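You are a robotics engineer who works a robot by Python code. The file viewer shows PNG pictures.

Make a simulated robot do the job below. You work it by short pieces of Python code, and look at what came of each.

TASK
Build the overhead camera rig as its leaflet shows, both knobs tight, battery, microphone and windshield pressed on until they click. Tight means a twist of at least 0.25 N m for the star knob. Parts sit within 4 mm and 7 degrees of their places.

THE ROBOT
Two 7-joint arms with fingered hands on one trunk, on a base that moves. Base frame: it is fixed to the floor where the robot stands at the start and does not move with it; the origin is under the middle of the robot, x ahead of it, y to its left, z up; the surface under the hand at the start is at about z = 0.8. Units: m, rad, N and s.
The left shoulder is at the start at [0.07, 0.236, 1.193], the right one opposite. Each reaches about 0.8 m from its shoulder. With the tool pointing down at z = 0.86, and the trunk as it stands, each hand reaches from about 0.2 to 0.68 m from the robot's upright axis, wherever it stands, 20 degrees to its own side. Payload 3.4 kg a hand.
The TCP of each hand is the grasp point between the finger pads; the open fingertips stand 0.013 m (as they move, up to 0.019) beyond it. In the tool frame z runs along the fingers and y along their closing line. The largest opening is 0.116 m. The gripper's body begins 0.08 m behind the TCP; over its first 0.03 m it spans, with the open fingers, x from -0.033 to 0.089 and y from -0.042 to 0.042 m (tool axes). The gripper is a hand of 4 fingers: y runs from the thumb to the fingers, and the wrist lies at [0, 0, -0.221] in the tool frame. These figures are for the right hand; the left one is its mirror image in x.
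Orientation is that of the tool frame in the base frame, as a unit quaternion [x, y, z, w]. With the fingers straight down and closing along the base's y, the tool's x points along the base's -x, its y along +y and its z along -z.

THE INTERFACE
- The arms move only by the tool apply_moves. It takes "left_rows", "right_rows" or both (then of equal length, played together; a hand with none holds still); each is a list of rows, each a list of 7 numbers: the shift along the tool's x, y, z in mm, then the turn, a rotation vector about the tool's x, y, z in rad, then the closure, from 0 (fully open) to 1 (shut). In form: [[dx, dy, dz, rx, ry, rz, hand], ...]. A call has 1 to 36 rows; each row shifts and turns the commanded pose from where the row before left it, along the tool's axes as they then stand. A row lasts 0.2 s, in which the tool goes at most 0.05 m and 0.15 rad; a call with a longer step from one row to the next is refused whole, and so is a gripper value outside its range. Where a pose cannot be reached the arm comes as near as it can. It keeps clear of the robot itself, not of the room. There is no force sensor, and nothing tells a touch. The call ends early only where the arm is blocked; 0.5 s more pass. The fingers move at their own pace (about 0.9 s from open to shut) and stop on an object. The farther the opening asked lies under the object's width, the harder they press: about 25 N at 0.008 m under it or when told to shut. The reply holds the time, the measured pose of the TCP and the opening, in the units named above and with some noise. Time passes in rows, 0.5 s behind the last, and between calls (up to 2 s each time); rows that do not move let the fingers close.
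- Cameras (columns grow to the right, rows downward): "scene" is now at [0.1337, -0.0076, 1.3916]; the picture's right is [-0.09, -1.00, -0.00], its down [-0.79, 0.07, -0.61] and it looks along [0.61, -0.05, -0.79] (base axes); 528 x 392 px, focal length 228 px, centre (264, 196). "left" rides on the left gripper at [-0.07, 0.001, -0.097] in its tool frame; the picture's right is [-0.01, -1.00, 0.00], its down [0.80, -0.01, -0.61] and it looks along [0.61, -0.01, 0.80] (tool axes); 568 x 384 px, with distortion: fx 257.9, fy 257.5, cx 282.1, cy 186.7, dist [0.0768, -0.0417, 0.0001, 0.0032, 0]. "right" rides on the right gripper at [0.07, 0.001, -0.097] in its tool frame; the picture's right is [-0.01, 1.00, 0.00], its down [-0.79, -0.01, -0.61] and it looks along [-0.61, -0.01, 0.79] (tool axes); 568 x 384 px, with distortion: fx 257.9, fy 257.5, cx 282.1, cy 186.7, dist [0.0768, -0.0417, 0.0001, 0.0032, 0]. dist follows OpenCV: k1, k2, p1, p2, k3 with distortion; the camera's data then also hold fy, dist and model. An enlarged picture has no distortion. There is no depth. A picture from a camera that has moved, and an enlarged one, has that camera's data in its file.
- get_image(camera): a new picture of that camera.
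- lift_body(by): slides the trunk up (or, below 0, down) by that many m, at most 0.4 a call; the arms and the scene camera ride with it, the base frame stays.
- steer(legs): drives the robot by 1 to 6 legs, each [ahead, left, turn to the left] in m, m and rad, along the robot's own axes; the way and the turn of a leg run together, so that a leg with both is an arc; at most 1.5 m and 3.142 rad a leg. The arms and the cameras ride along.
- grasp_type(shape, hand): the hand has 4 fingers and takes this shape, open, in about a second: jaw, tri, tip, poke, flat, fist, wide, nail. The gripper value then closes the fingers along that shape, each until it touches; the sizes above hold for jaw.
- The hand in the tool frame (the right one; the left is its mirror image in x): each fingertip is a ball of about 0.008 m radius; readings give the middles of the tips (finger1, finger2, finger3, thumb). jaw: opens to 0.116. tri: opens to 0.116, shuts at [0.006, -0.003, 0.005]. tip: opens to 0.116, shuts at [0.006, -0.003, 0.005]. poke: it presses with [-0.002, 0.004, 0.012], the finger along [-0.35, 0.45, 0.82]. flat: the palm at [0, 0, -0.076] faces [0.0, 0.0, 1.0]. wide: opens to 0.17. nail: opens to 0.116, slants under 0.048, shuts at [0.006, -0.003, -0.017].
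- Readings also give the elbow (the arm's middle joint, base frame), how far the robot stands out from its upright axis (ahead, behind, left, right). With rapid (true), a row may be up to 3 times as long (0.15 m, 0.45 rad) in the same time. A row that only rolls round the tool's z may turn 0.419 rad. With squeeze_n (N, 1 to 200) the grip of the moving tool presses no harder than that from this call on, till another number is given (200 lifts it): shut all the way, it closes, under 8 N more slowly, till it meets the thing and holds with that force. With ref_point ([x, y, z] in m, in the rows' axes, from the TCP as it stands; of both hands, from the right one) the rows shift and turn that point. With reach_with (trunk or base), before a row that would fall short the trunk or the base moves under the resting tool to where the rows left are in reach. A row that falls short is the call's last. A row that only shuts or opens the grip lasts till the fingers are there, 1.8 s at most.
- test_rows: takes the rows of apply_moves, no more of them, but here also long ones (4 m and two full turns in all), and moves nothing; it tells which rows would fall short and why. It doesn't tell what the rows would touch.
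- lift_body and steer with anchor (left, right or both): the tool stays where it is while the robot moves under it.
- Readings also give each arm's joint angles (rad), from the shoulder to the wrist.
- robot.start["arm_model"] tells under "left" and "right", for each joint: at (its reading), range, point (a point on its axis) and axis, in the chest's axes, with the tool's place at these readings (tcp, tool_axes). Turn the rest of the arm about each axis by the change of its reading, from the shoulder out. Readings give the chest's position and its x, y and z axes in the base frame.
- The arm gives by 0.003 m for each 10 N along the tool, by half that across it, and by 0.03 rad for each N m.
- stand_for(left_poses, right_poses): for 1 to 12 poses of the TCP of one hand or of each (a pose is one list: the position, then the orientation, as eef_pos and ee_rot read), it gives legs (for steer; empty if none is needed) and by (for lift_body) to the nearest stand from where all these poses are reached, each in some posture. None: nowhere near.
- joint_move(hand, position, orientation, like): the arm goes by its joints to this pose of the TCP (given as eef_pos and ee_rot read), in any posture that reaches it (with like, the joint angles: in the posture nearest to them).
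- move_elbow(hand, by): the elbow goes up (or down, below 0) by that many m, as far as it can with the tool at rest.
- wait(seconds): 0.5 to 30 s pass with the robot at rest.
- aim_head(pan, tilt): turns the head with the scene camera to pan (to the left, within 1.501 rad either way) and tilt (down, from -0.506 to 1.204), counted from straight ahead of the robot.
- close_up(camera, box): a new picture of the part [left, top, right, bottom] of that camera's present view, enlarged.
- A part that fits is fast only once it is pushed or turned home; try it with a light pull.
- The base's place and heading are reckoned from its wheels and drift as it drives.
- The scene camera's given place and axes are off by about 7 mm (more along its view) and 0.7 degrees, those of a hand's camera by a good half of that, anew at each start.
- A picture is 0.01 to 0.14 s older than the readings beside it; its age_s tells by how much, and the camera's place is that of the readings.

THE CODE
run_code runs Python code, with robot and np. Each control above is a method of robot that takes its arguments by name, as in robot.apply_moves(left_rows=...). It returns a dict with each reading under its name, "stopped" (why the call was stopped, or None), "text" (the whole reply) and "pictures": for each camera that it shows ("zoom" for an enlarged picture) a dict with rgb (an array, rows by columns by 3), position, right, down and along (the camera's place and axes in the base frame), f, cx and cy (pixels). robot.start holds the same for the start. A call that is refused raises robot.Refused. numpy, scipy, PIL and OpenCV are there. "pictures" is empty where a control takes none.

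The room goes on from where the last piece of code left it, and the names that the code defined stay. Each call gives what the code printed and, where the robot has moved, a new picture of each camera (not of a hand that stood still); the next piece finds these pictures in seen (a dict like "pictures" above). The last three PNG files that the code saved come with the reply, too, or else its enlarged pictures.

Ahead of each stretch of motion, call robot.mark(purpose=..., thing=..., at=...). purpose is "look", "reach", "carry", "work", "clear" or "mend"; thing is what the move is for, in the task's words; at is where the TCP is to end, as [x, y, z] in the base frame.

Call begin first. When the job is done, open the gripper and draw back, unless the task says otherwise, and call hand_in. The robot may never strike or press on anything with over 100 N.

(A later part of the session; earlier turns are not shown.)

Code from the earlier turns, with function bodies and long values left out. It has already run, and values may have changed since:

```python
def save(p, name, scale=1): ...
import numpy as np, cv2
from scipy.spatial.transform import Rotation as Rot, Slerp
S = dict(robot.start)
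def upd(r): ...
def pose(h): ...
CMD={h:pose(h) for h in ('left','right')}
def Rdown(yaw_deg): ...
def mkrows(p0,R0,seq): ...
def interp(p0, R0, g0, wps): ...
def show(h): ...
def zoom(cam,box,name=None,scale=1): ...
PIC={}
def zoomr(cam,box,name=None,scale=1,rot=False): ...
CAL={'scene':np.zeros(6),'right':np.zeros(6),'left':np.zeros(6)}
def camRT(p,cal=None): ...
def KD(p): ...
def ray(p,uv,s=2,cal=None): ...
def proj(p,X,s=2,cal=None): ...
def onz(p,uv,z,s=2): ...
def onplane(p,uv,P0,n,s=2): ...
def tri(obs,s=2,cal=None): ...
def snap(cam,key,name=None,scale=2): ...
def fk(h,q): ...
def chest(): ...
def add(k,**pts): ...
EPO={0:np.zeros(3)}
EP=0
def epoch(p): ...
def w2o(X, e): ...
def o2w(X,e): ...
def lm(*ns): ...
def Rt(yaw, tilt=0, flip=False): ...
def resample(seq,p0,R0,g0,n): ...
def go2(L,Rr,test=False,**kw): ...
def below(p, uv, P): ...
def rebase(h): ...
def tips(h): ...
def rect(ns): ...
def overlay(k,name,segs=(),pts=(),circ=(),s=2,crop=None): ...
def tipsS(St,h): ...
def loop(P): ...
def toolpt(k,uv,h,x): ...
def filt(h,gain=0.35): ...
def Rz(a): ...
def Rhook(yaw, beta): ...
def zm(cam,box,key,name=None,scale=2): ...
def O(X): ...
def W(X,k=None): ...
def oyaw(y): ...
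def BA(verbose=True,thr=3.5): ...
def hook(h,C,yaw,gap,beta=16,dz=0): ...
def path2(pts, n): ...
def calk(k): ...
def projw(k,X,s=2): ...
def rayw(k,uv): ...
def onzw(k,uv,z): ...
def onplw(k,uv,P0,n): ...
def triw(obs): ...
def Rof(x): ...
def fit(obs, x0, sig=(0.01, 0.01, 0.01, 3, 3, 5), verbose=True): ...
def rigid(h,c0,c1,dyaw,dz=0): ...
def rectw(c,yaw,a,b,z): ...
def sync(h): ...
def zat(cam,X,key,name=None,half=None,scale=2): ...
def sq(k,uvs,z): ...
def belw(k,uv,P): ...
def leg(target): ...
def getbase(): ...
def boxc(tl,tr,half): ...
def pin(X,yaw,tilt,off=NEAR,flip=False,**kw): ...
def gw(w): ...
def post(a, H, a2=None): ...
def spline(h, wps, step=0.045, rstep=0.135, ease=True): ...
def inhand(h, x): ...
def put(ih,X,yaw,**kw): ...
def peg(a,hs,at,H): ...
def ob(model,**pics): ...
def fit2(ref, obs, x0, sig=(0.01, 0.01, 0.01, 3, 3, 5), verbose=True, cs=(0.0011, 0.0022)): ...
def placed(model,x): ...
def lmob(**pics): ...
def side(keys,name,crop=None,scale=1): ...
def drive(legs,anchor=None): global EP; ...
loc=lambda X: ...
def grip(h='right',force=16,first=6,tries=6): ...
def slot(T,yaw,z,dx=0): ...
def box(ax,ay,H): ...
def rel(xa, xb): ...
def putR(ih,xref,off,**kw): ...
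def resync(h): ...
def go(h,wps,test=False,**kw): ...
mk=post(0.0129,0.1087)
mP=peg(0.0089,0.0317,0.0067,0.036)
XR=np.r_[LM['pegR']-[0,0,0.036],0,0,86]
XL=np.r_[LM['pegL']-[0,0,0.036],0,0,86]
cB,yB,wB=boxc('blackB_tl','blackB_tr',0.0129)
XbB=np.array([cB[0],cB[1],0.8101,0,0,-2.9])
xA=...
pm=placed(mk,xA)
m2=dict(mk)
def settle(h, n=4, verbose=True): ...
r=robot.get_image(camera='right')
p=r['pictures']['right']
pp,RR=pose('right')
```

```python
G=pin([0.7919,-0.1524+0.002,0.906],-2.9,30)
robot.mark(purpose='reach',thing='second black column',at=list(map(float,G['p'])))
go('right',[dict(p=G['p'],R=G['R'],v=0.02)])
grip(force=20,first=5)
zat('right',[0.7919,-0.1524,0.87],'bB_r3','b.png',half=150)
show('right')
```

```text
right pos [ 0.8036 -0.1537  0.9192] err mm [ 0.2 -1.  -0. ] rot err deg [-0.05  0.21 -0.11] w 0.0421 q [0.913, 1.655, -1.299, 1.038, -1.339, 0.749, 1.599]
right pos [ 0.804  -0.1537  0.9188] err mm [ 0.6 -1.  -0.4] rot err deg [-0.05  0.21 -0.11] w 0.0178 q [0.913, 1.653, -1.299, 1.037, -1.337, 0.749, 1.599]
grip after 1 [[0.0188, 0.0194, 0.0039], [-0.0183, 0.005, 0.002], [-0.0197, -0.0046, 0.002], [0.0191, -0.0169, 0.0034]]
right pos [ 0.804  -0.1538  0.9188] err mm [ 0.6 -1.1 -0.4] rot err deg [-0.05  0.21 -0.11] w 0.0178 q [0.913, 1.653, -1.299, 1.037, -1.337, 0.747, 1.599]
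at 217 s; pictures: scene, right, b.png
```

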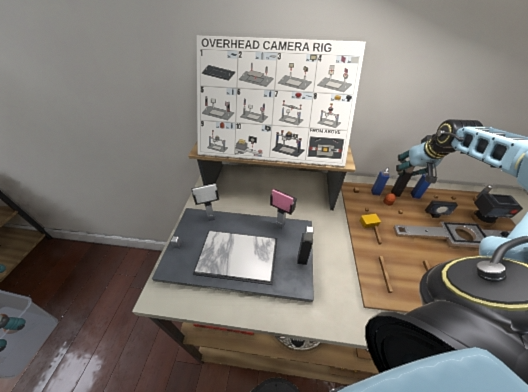

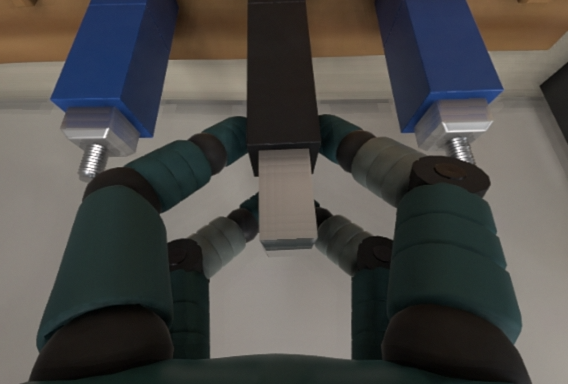

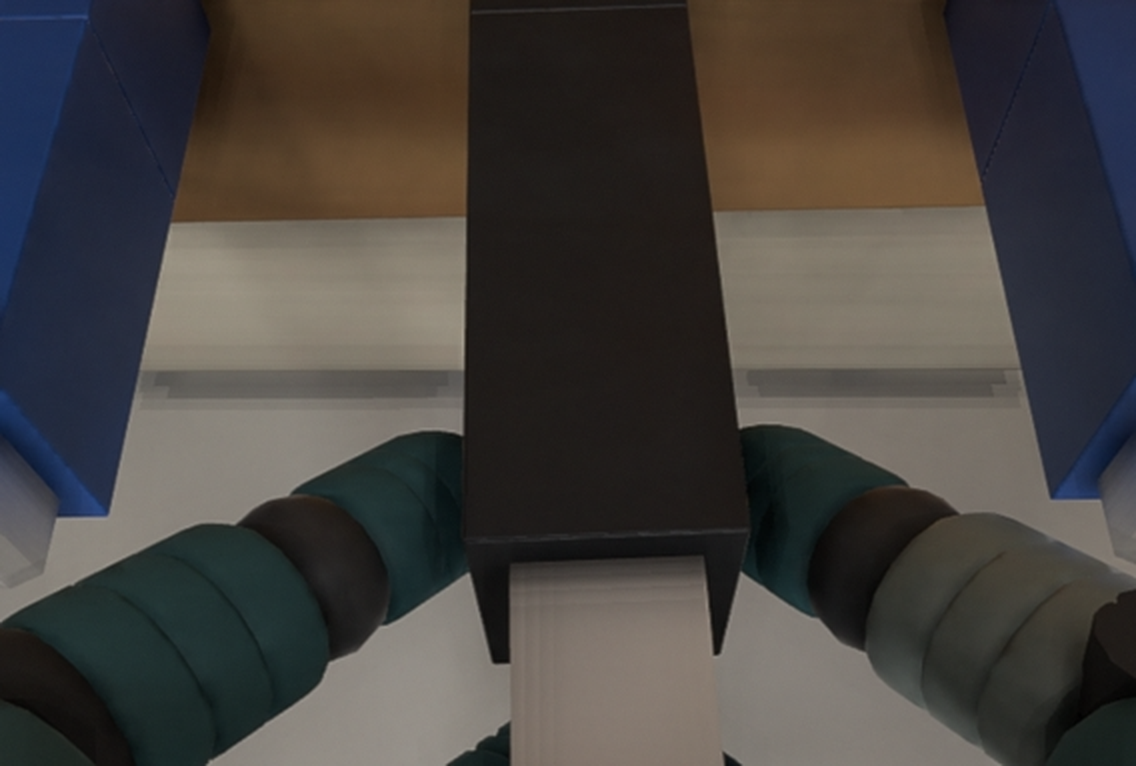

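```python
for f,xx in (('F',-0.0129),('K',0.0129)):
    for s,yy in (('L',0.0129),('R',-0.0129)): mk['S'+f+s]=(xx,yy,0.037)
x=fit(ob(mk,bB_r3=dict(TFR=(466,541),TFL=(749,531),TKR=(492,663),TKL=(720,655),SFR=(471,12),SFL=(686,5))),XbB,sig=(.005,.005,.001,2,2,2))
ih=inhand('right',x); print(ih)
XL=np.array(XL,float); XR=np.array(XR,float)
p0,R0=CMD['right']
T=putR(ih,XL,[0,0,0.036+0.012])
print(T)
def carry_wps():
    return spline('right',[dict(p=p0+[0,0,0.05],R=R0),dict(p=O([0.72,-0.10,1.03]),R=Rt(oyaw(8),30)),dict(p=O([0.60,0.05,1.085]),R=Rt(oyaw(35),30)),dict(p=O([0.545,0.25,1.095]),R=Rt(oyaw(62),30)),dict(p=O([0.53,0.47,1.04]),R=T['R']),dict(p=T['p']+[0,-0.01,0.015],R=T['R']),dict(p=T['p'],R=T['R'])])
w=carry_wps(); go('right',w,test=True)
```

```text
pos [ 0.7898 -0.1518  0.8113] tilt x,y, yaw [-1.81  0.82 -3.63] sd [0.4 0.4 0.4] [0.23 0.39 0.55]
  res [('bB_r3', [-2.0, 1.0]), ('bB_r3', [1.0, 0.0]), ('bB_r3', [1.0, -1.0]), ('bB_r3', [-1.0, -3.0]), ('bB_r3', [-2.0, 1.0]), ('bB_r3', [3.0, 1.0])]
(array([ 0.0678, -0.0015,  0.0855]), array([[-0.8598,  0.0055, -0.5106],
       [-0.0127,  0.9994,  0.0322],
       [ 0.5105,  0.0342, -0.8592]]))
{'p': array([0.5309, 0.5782, 0.9734]), 'R': array([[-0.0704, -0.9975,  0.0044],
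       [-0.8569,  0.0627,  0.5116],
       [-0.5106,  0.0322, -0.8592]])}
24 every row is in reach
at 217 s; pictures: scene
```

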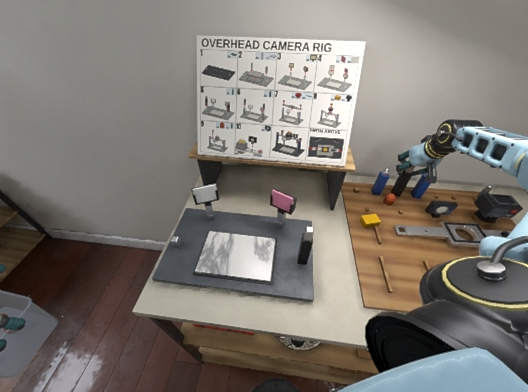

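```python
robot.mark(purpose='carry',thing='second black column',at=list(map(float,putR(ih,XL,[0,0,0])['p'])))
go('right',w)
Xz=XL[:3]+[0,0,0.05]
zat('right',Xz,'bL_r','b.png',half=110); zat('scene',XL[:3]+[0,0,0.07],'bL_s','a.png',half=55); zat('left',XL[:3]+[0,0,0.07],'bL_l','c.png',half=100)
```

```text
right pos [0.5286 0.5787 0.9738] err mm [-2.3  0.5  0.4] rot err deg [-0.17 -0.09 -0.04] w 0.0178 q [1.129, 0.456, -1.058, 1.532, -1.976, 1.302, 1.595]
at 223 s; pictures: scene, right, b.png, a.png, c.png
```

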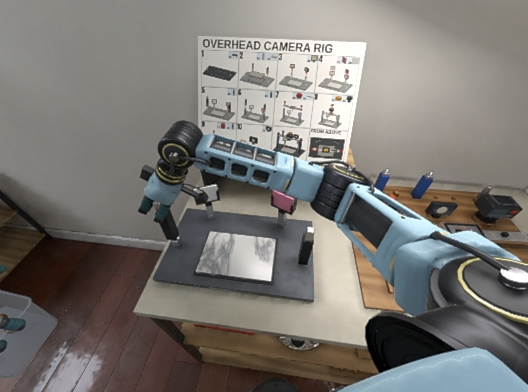

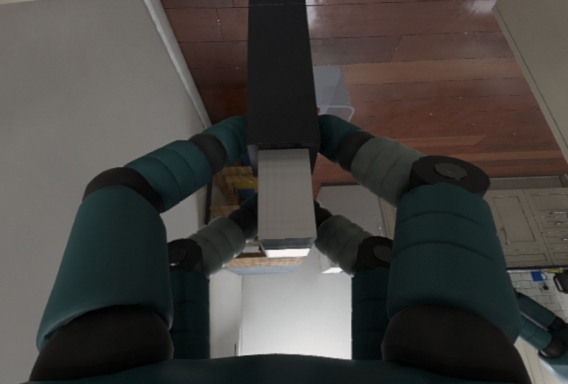

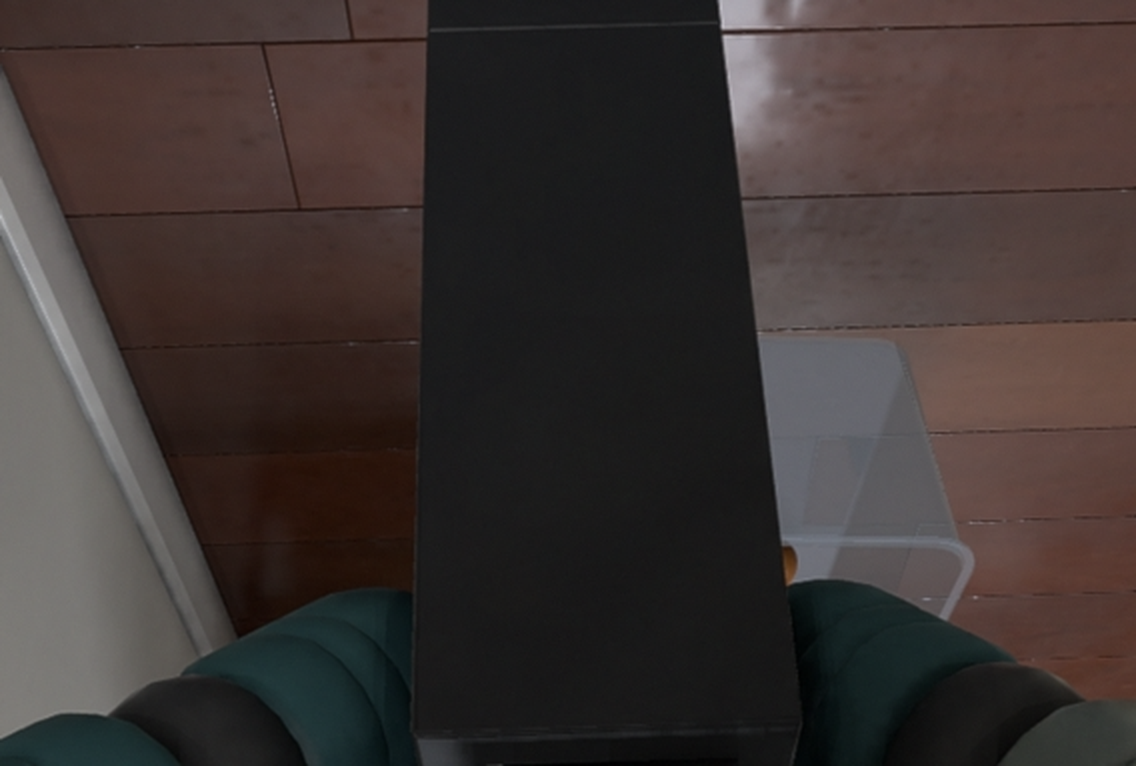

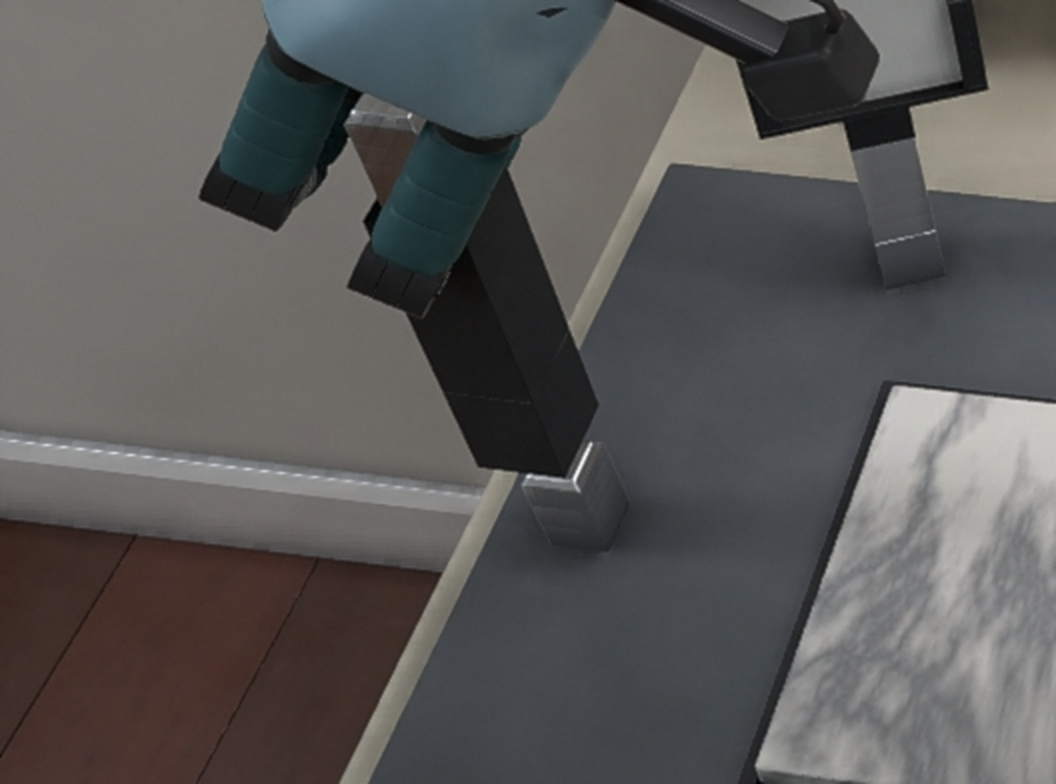

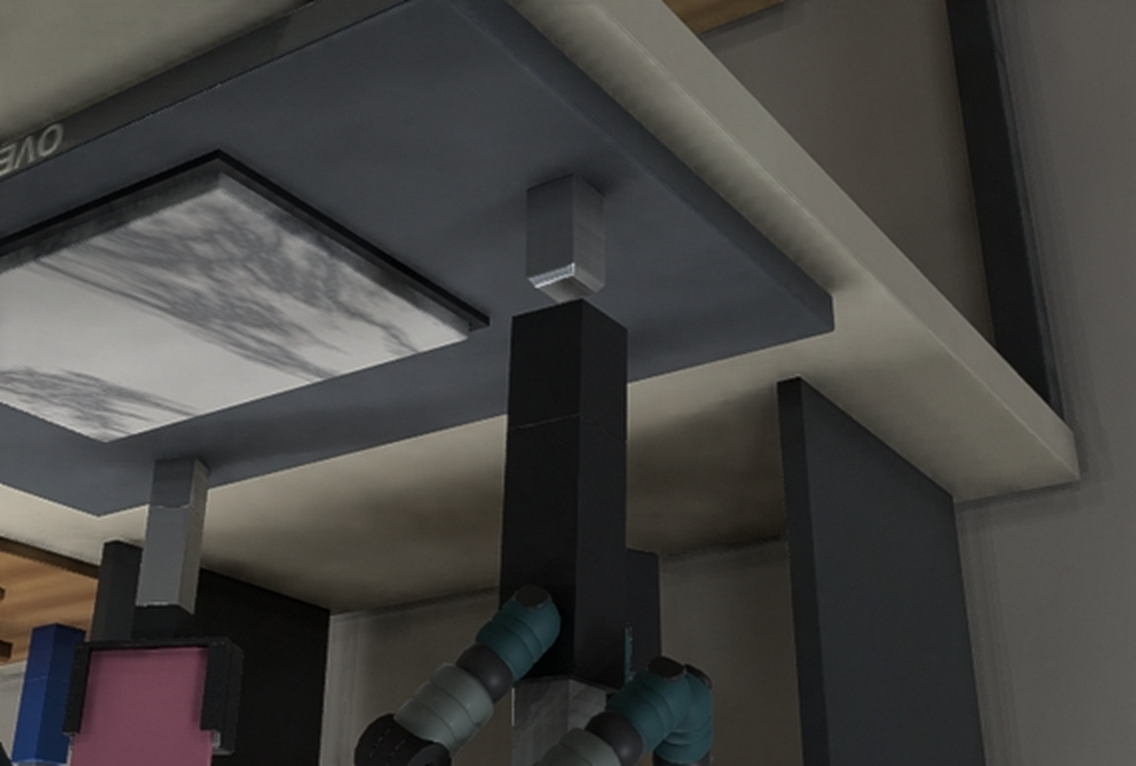

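```python
ref=ob(placed(mP,XL),bL_s=dict(BKL=(553,545),BFL=(607,550),BFR=(630,501),SKL=(524,484),SFL=(578,490),SFR=(602,443)),bL_l=dict(BKL=(573,173),BFL=(527,188),BKR=(605,196),SKL=(574,263),SFL=(528,279),SKR=(605,285)))
o=ob(mk,bL_s=dict(BKL=(478,466),BFL=(565,475),BFR=(598,405),SKL=(449,395),SFL=(533,403),SFR=(568,331),TKL=(363,222)),bL_l=dict(BKL=(582,298),BFL=(512,316),BKR=(627,329),SKL=(580,415),SFL=(508,430),SKR=(626,444),TKL=(574,678)),bL_r=dict(SFR=(429,31),SFL=(719,22),TFR=(413,733),TFL=(802,721)))
x=fit2(ref,o,XL+[0,0,0.048,0,0,0]); print(rel(XL,x))
```

```text
pos [0.5254 0.566  0.8648] tilt x,y, yaw [ 1.65  0.22 86.39] sd [0.3 0.2 0.3] [0.17 0.14 0.36]
  rms 1.9 big [('bL_s', (449, 395), [-6.0, -3.0]), ('bL_l', (574, 678), [1.0, -5.0]), ('bL_r', (719, 22), [4.0, 1.0])]
(array([ 2.2,  1.1, 47.5]), array([ 0.33, -1.63,  0.38]))
at 223 s; pictures: none, as the robot has not moved
```

```python
ih=inhand('right',x)
go('right',[putR(ih,XL,[0,0,0.040],n=2),putR(ih,XL,[0,0,0.024],n=4)])
zat('scene',XL[:3]+[0,0,0.07],'bL_s2','a.png',half=55); zat('left',XL[:3]+[0,0,0.07],'bL_l2','c.png',half=100)
```

```text
right pos [0.5313 0.5789 0.9505] err mm [-0.3 -0.1  0.9] rot err deg [-0.2   0.12 -0.06] w 0.0178 q [1.11, 0.436, -1.086, 1.492, -2.0, 1.285, 1.592]
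at 225 s; pictures: scene, right, a.png, c.png
```

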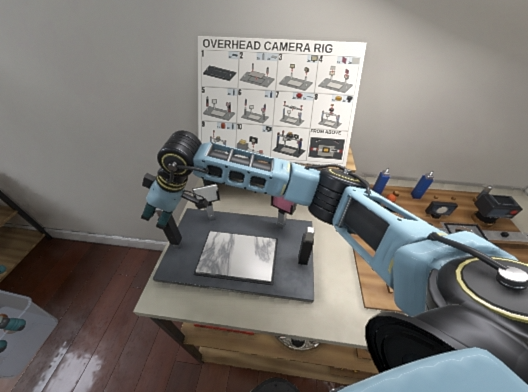

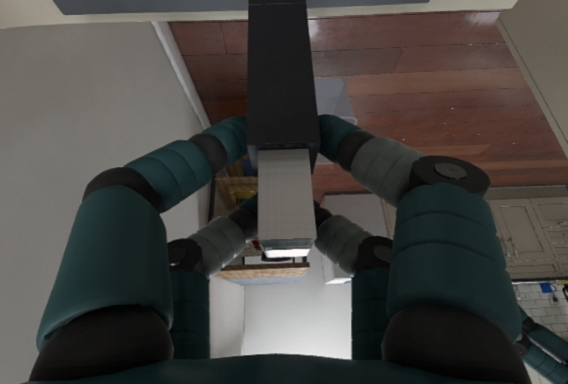

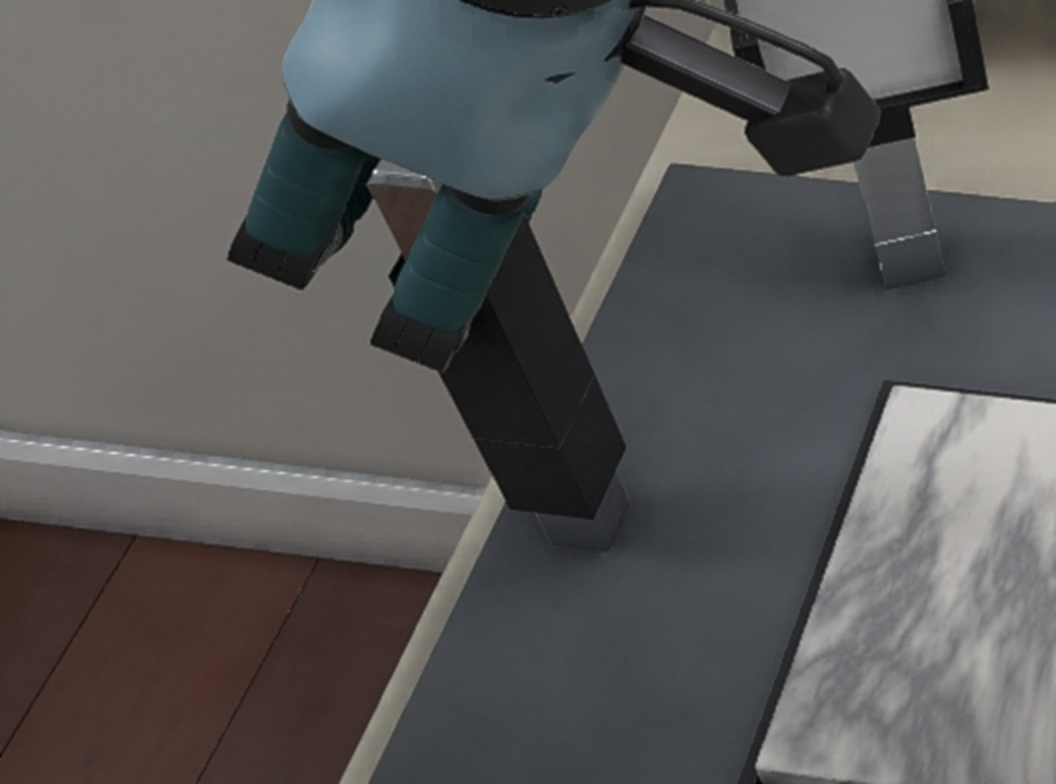

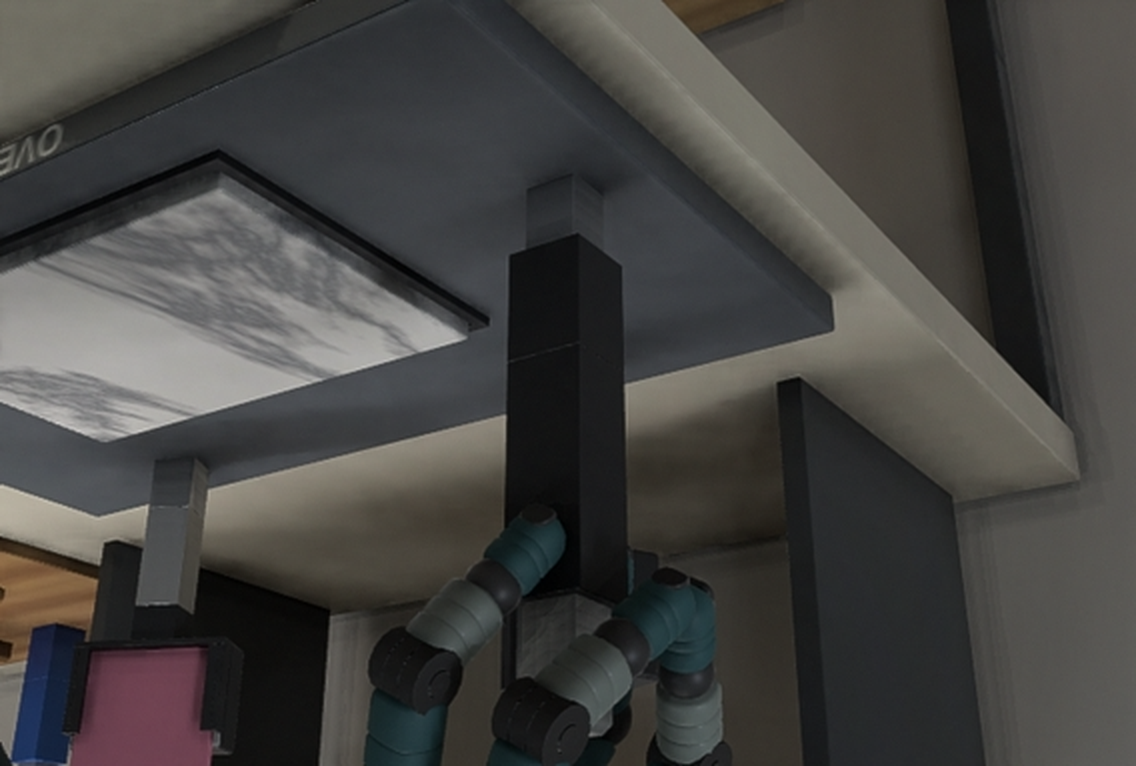

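```python
go('right',[putR(ih,XL,[0,0,-0.002],n=5)])
zat('left',XL[:3]+[0,0,0.07],'bL_l3','c.png',half=100)
cA,yA,wA=boxc('blueA_tl','blueA_tr',0.013); print(cA,yA,wA)
G=pin([cA[0],cA[1],0.886],-2.9,21)
p0,R0=CMD['right']
robot.mark(purpose='clear',thing='second black column',at=list(map(float,p0+[0,-0.012,0.062])))
go('right',[dict(p=p0+[0,0,0.002],g=gw(0.042),gnow=True,n=2)])
pre=G['p']-G['R'][:,2]*0.055
wps=spline('right',[dict(p=p0+[0,-0.02,0.065],R=R0),dict(p=O([0.53,0.42,1.025]),R=Rt(oyaw(80),30)),dict(p=O([0.56,0.2,1.03]),R=Rt(oyaw(55),27)),dict(p=O([0.65,-0.02,1.01]),R=Rt(oyaw(20),23)),dict(p=pre,R=G['R'])])
robot.mark(purpose='reach',thing='first blue column',at=list(map(float,G['p'])))
go('right',wps)
zat('left',XL[:3]+[0,0,0.07],'bL_l4','c.png',half=100)
zat('scene',XL[:3]+[0,0,0.07],'bL_s4','a.png',half=55)
zat('right',[cA[0],cA[1],0.89],'uA_r','b.png',half=120)
```

```text
right pos [0.5313 0.5803 0.9255] err mm [-0.3  1.3  1.9] rot err deg [-0.04  0.12 -0.06] w 0.0179 q [1.073, 0.433, -1.105, 1.471, -2.023, 1.236, 1.576]
[ 0.7946 -0.0816  0.8987] -2.8499539071738513 0.026077530503731117
right pos [0.5303 0.5795 0.9265] err mm [-1.3  0.5  0.9] rot err deg [-0.2   0.12 -0.06] w 0.0423 q [1.073, 0.435, -1.105, 1.473, -2.025, 1.237, 1.578]
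right pos [ 0.7879 -0.0832  0.9501] err mm [-0.8 -0.3  1.9] rot err deg [-0.14 -0.33  0.17] w 0.0424 q [0.759, 1.639, -0.948, 1.203, -1.553, 1.052, 1.838]
at 233 s; pictures: scene, right, c.png, a.png, b.png
```

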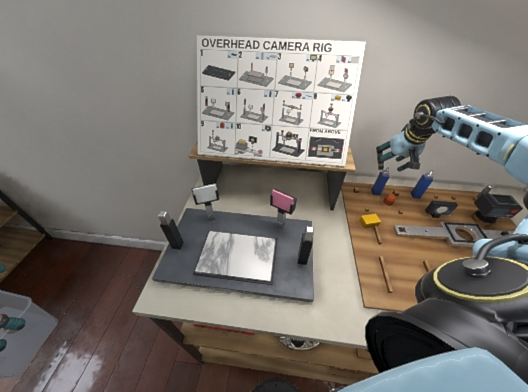

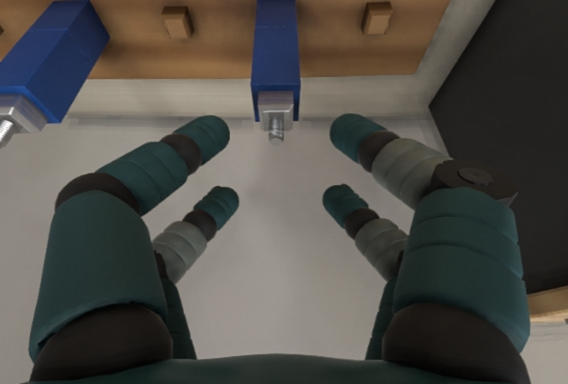

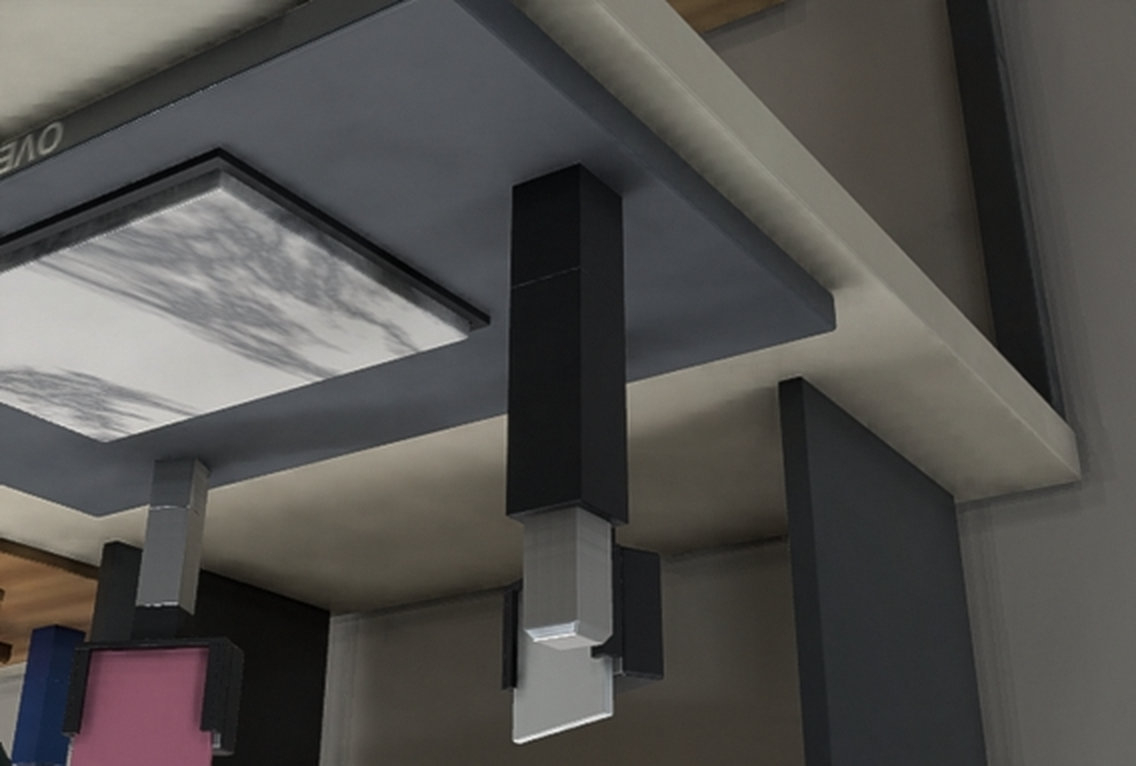

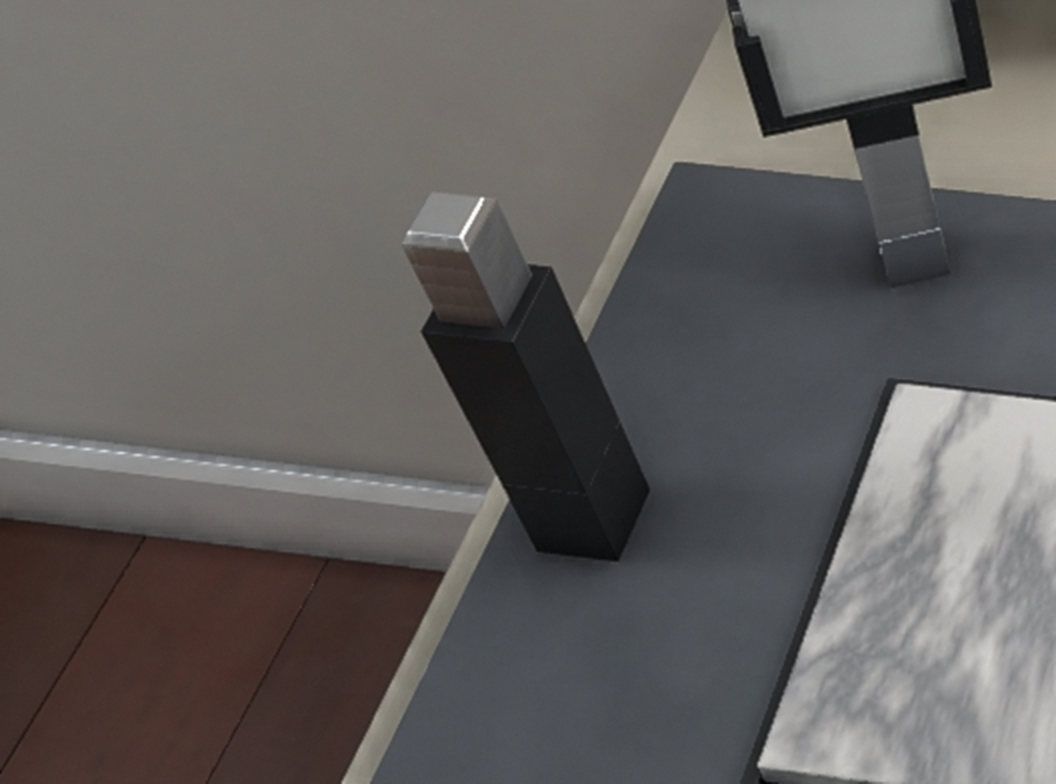

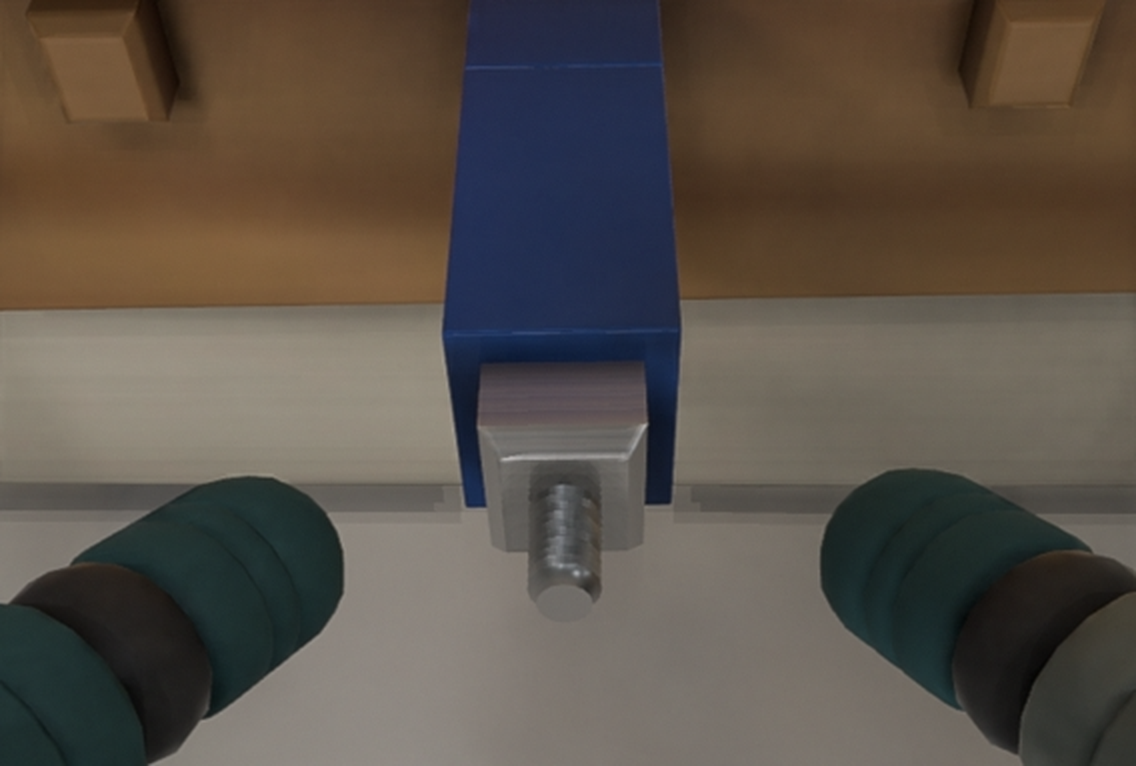

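```python
xL=fit2(lmob(bL_l4=dict(pBL=(835,329),fBL=(490,324)),bL_s4=dict(pBL=(675,162),fBL=(889,379))),ob(mk,bL_l4=dict(BKL=(581,164),BFL=(513,186),BKR=(622,197),TKL=(583,503),TFL=(506,514),TKR=(629,523)),bL_s4=dict(BKL=(538,550),BFL=(619,560),BFR=(650,490),TKL=(422,331),TFL=(513,342),TFR=(552,268))),XL)
print(rel(XL,xL))
mu=post(0.0129,0.0887)
for f,xx in (('F',-0.0129),('K',0.0129)):
    for s,yy in (('L',0.0129),('R',-0.0129)): mu['S'+f+s]=(xx,yy,0.037)
XuA=np.array([cA[0],cA[1],0.8101,0,0,-2.9])
x=fit(ob(mu,uA_r=dict(TFR=(443,334),TFL=(680,330),TKR=(465,507),TKL=(672,503),SFR=(464,69),SFL=(662,64))),XuA,sig=(.005,.005,.001,.3,.3,1)); print(rel(XuA,x))
def camerr(h,k):
    pc,Rc=CMD[h]; off=np.array([0.07 if h=='right' else -0.07,0.001,-0.097]); return np.array(PIC[k]['position'])-(pc+Rc@off)
print(camerr('right','uA_r')*1000)
pm=placed(mu,x); print(belw('uA_r',(478,428),np.array(pm['TFR'])+[0.004,0.004,0]),belw('uA_r',(499,461),np.array(pm['TFR'])+[0.0062,0.0062,0]),belw('uA_r',(565,602),x[:3]))
print(np.linalg.norm(onzw('uA_r',(529,575),0.922)-onzw('uA_r',(601,573),0.922)))
```

```text
pos [0.5264 0.564  0.8196] tilt x,y, yaw [ 0.05  0.29 85.24] sd [0.4 0.3 0.4] [0.16 0.18 0.52]
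  rms 1.1 big [('bL_l4', (583, 503), [-0.0, -4.0])]
(array([0.2, 0. , 2.3]), array([ 0.29, -0.03, -0.76]))
pos [ 0.7932 -0.0821  0.8108] tilt x,y, yaw [-0.    0.36 -2.62] sd [0.4 0.3 0.6] [0.22 0.24 0.45]
  res [('uA_r', [-1.0, -2.0]), ('uA_r', [1.0, -2.0]), ('uA_r', [1.0, -0.0]), ('uA_r', [-1.0, 0.0]), ('uA_r', [-1.0, 1.0]), ('uA_r', [1.0, 2.0])]
(array([-1.3, -0.6,  0.7]), array([-0.02,  0.36,  0.28]))
[-0.31    0.7796  0.1789]
[ 0.7843 -0.0906  0.9104] [ 0.7865 -0.0885  0.9131] [ 0.7932 -0.082   0.9272]
0.0077626434924568215
at 233 s; pictures: none, as the robot has not moved
```

```python
G=pin([0.7938,-0.0838,0.886],-2.8,21)
robot.mark(purpose='reach',thing='first blue column',at=list(map(float,G['p'])))
go('right',[dict(p=G['p'],R=G['R'],v=0.02)])
grip(force=20,first=5)
zat('right',[0.7938,-0.082,0.86],'uA_r3','b.png',half=150)
```

```text
right pos [ 0.8088 -0.0854  0.8973] err mm [1.2 0.8 0.4] rot err deg [-0.14 -0.33  0.07] w 0.0424 q [0.74, 1.48, -0.953, 1.005, -1.581, 0.988, 1.756]
right pos [ 0.8093 -0.0857  0.8971] err mm [1.7 0.5 0.2] rot err deg [-0.14 -0.33  0.07] w 0.0178 q [0.74, 1.478, -0.953, 1.002, -1.581, 0.988, 1.754]
grip after 1 [[0.0187, 0.0195, 0.0038], [-0.0193, 0.0039, 0.001], [-0.0188, -0.0073, 0.0018], [0.0186, -0.0154, 0.0045]]
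at 237 s; pictures: scene, right, b.png
```

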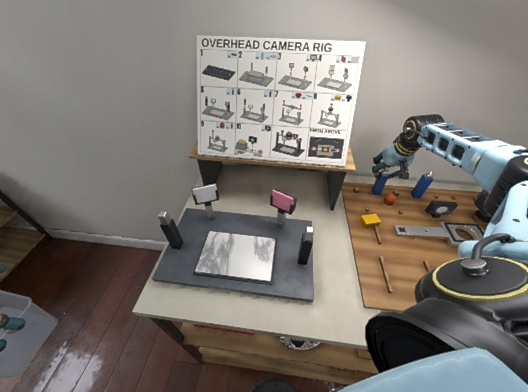

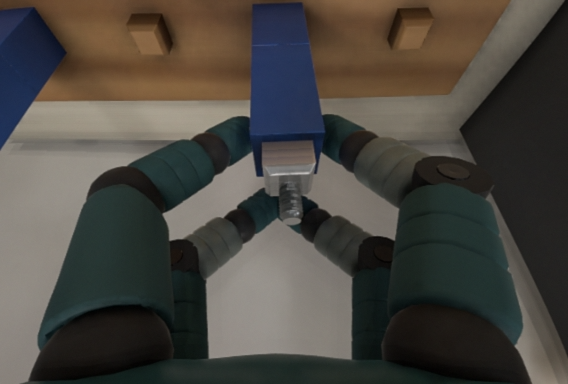

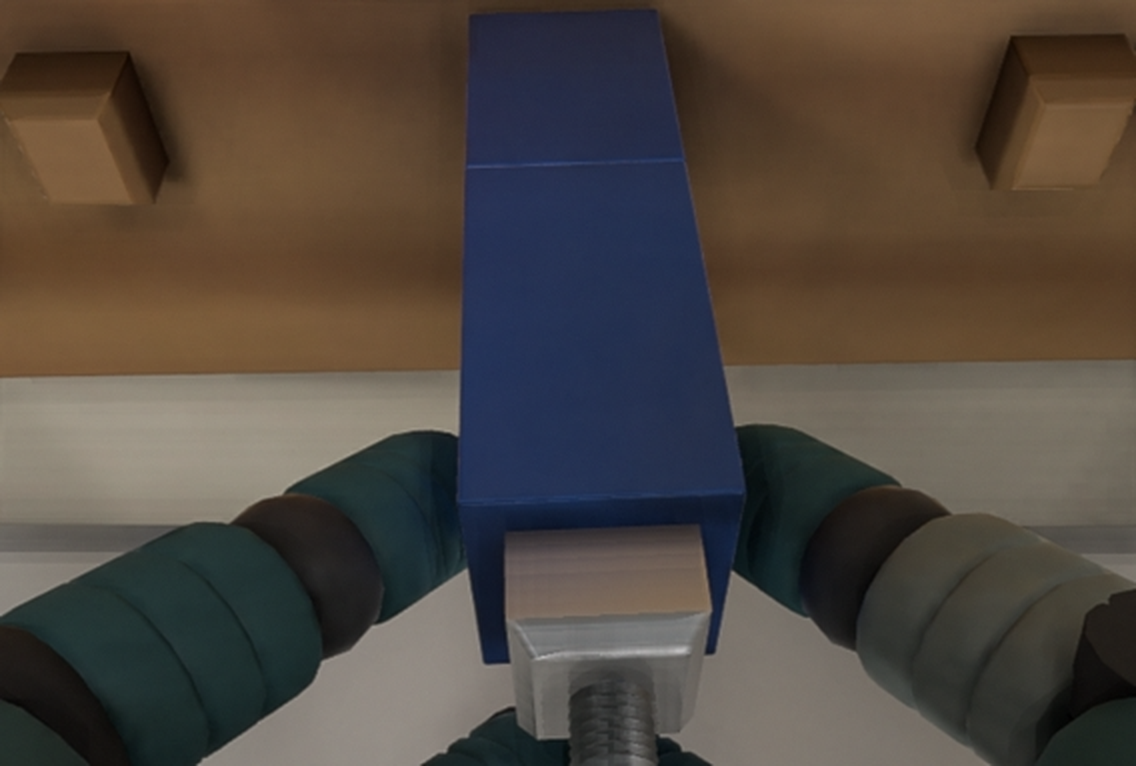

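```python
x=fit(ob(mu,uA_r3=dict(TFR=(457,503),TFL=(745,491),TKR=(484,663),TKL=(716,654),SFR=(467,168),SFL=(683,160),BFR=(470,14),BFL=(657,9))),XuA,sig=(.005,.005,.002,2,2,2))
ih=inhand('right',x); print(ih)
XR2=XR+[0,0,0.1087,0,0,0]; XL2=XL+[0,0,0.1087,0,0,0]
p0,R0=CMD['right']
T=putR(ih,XR2,[0,0,0.0345+0.012]); print(T)
w=spline('right',[dict(p=p0+[0,0,0.05],R=R0),dict(p=O([0.72,-0.06,1.02]),R=Rt(oyaw(10),21)),dict(p=O([0.60,0.08,1.065]),R=Rt(oyaw(48),21)),dict(p=T['p']+[0.012,-0.02,0.006],R=T['R']),dict(p=T['p'],R=T['R'])])
go('right',w,test=True)
go('right',w+[putR(ih,XR2,[0,0,-0.002],n=5)],test=True)
```

```text
pos [ 0.7947 -0.0827  0.8113] tilt x,y, yaw [-2.25  0.09 -2.97] sd [0.3 0.2 0.5] [0.19 0.29 0.46]
  res [('uA_r3', [-0.0, -1.0]), ('uA_r3', [0.0, -1.0]), ('uA_r3', [-0.0, -0.0]), ('uA_r3', [-1.0, -1.0]), ('uA_r3', [-2.0, 2.0]), ('uA_r3', [3.0, 2.0]), ('uA_r3', [-1.0, 0.0]), ('uA_r3', [1.0, -1.0])]
(array([0.0446, 0.0012, 0.0746]), array([[-0.9337,  0.0113, -0.3578],
       [-0.0029,  0.9992,  0.0393],
       [ 0.358 ,  0.0378, -0.933 ]]))
{'p': array([0.5055, 0.2188, 1.0581]), 'R': array([[-0.0818, -0.9966, -0.0106],
       [-0.9302,  0.0725,  0.3598],
       [-0.3578,  0.0393, -0.933 ]])}
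17 every row is in reach
22 every row is in reach
at 237 s; pictures: scene
```

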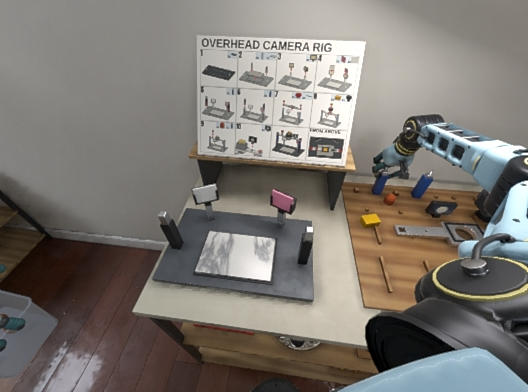

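```python
robot.mark(purpose='carry',thing='first blue column',at=list(map(float,putR(ih,XR2,[0,0,0])['p'])))
go('right',w)
Xz=XR2[:3]+[0,0,0.04]
zat('right',Xz,'uR_r','b.png',half=110); zat('scene',Xz,'uR_s','a.png',half=55); zat('left',Xz,'uR_l','c.png',half=60)
```

```text
right pos [0.5058 0.2189 1.0579] err mm [ 0.3  0.1 -0.2] rot err deg [-0.04 -0.12 -0.22] w 0.0175 q [1.011, 1.847, -0.787, 2.334, -1.143, 1.306, 1.23]
at 242 s; pictures: scene, right, b.png, a.png, c.png
```

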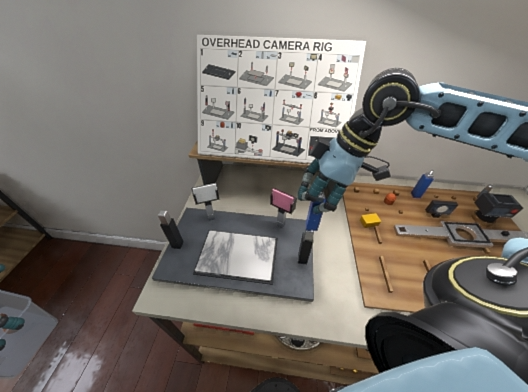

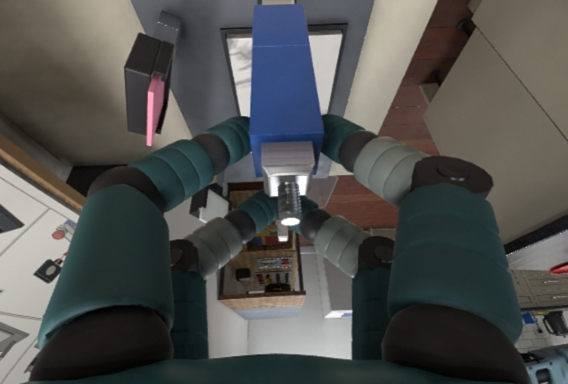

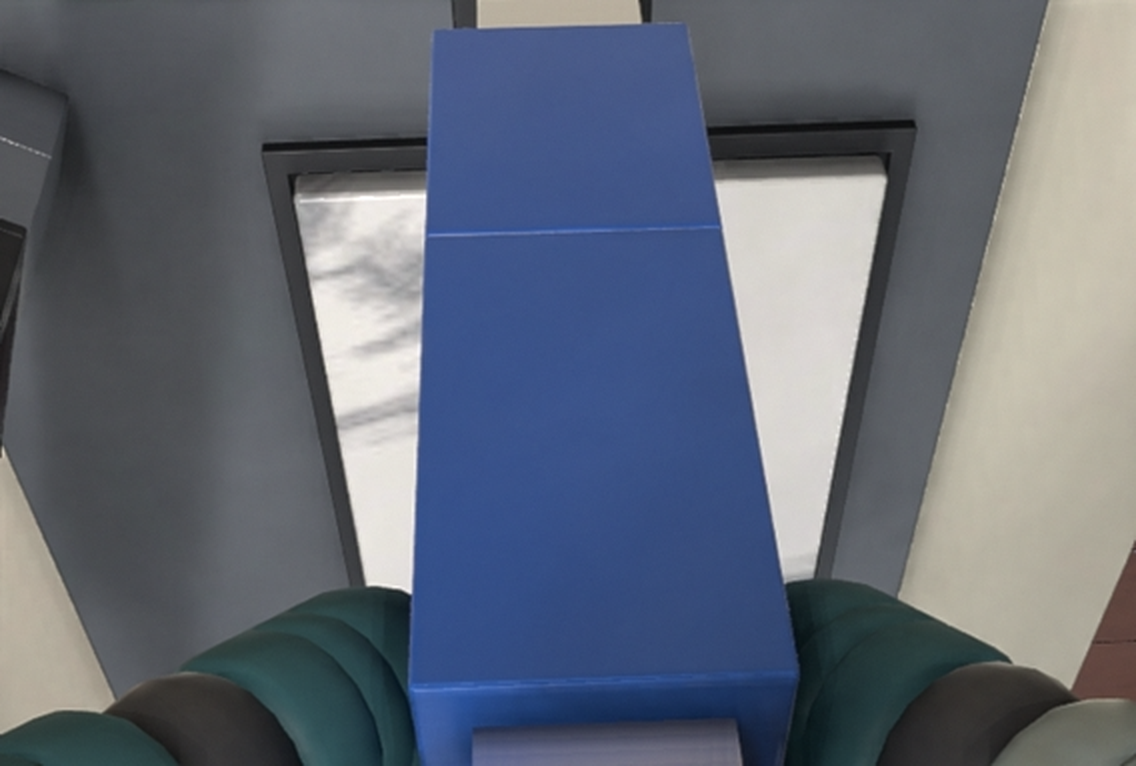

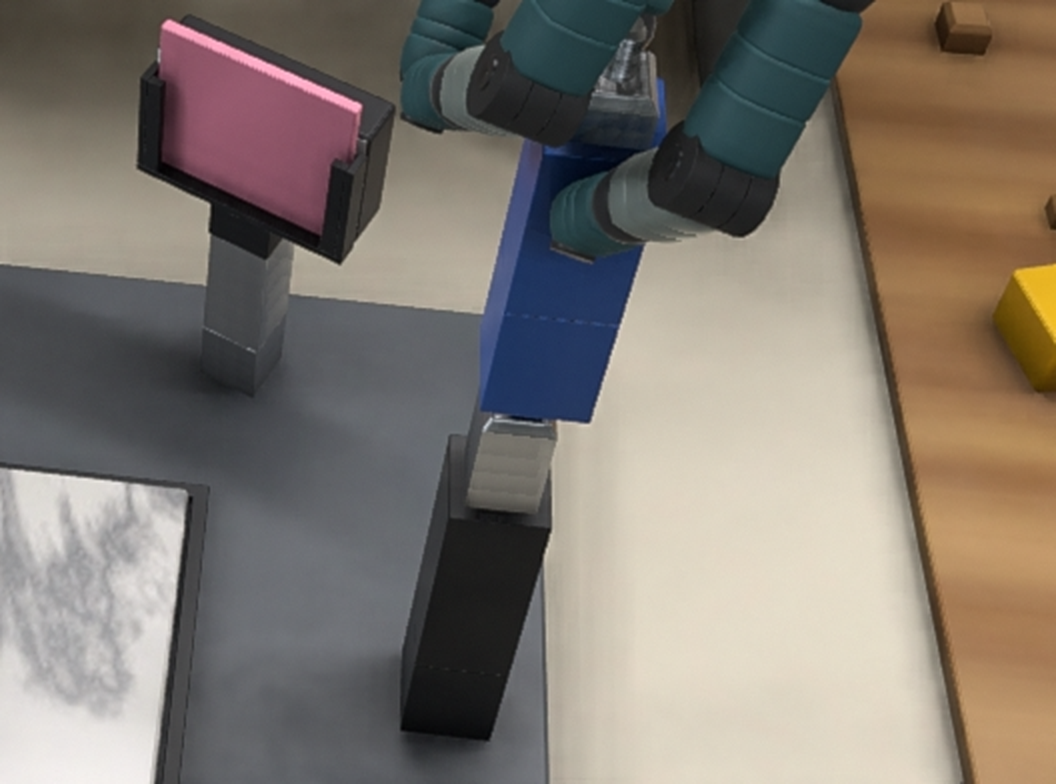

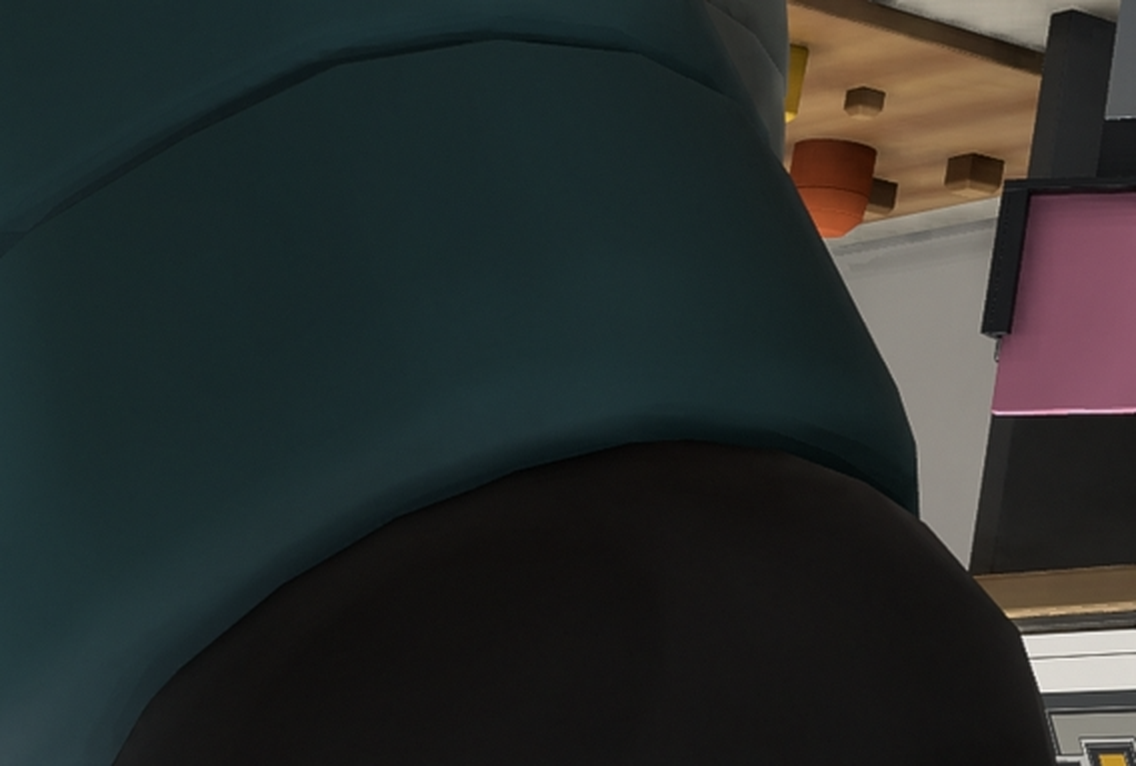

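```python
mP2=peg(0.0089,0.0305,0.0067,0.0345)
ref=ob(placed(mk,XR),uR_s=dict(BFL=(491,740),BKL=(401,730),TFL=(550,529),TKL=(448,517),TKR=(449,435)),uR_r=dict(TFR_TKR=(452,10),TFL_TKL=(652,10)))
ref+=ob(placed(mP2,XR2),uR_s=dict(SKL=(485,433),SFL=(556,440),BKL=(468,507),BFL=(538,514)),uR_r=dict(BFR_SFR=(476,10),BFL_SFL=(640,10)))
ref+=lmob(uR_r=dict(fBR=(262,152),fFR=(916,128)),uR_s=dict(fBR=(209,486)))
o=ob(mu,uR_s=dict(BKL=(482,411),BFL=(593,422),SKL=(506,314),SFL=(619,325)),uR_r=dict(BFR=(433,30),BFL=(686,23),SFR=(426,236),SFL=(721,227),TFR=(409,688),TFL=(798,674)))
x=fit2(ref,o,XR2+[0,0,0.0465,0,0,0]); print(rel(XR2,x))
```

```text
pos [0.5004 0.2025 0.9718] tilt x,y, yaw [-0.03  0.33 86.06] sd [0.2 0.2 0.4] [0.2  0.14 0.35]
  rms 1.7 big [('uR_s', (556, 440), [1.0, 4.0]), ('uR_s', (209, 486), [1.0, -4.0]), ('uR_r', (426, 236), [-1.0, 4.0])]
(array([-1.6, -0.2, 45.7]), array([0.33, 0.05, 0.06]))
at 242 s; pictures: none, as the robot has not moved
```

```python
ih=inhand('right',x)
go('right',[putR(ih,XR2,[0,0,0.039],n=2),putR(ih,XR2,[0,0,0.023],n=4)])
zat('right',Xz,'uR_r2','b.png',half=110); zat('scene',Xz,'uR_s2','a.png',half=55)
```

```text
right pos [0.504  0.2204 1.0372] err mm [-0.9  0.   1.7] rot err deg [ 0.01 -0.05 -0.14] w 0.0175 q [1.059, 1.841, -0.923, 2.363, -1.222, 1.244, 1.232]
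at 244 s; pictures: scene, right, b.png, a.png
```

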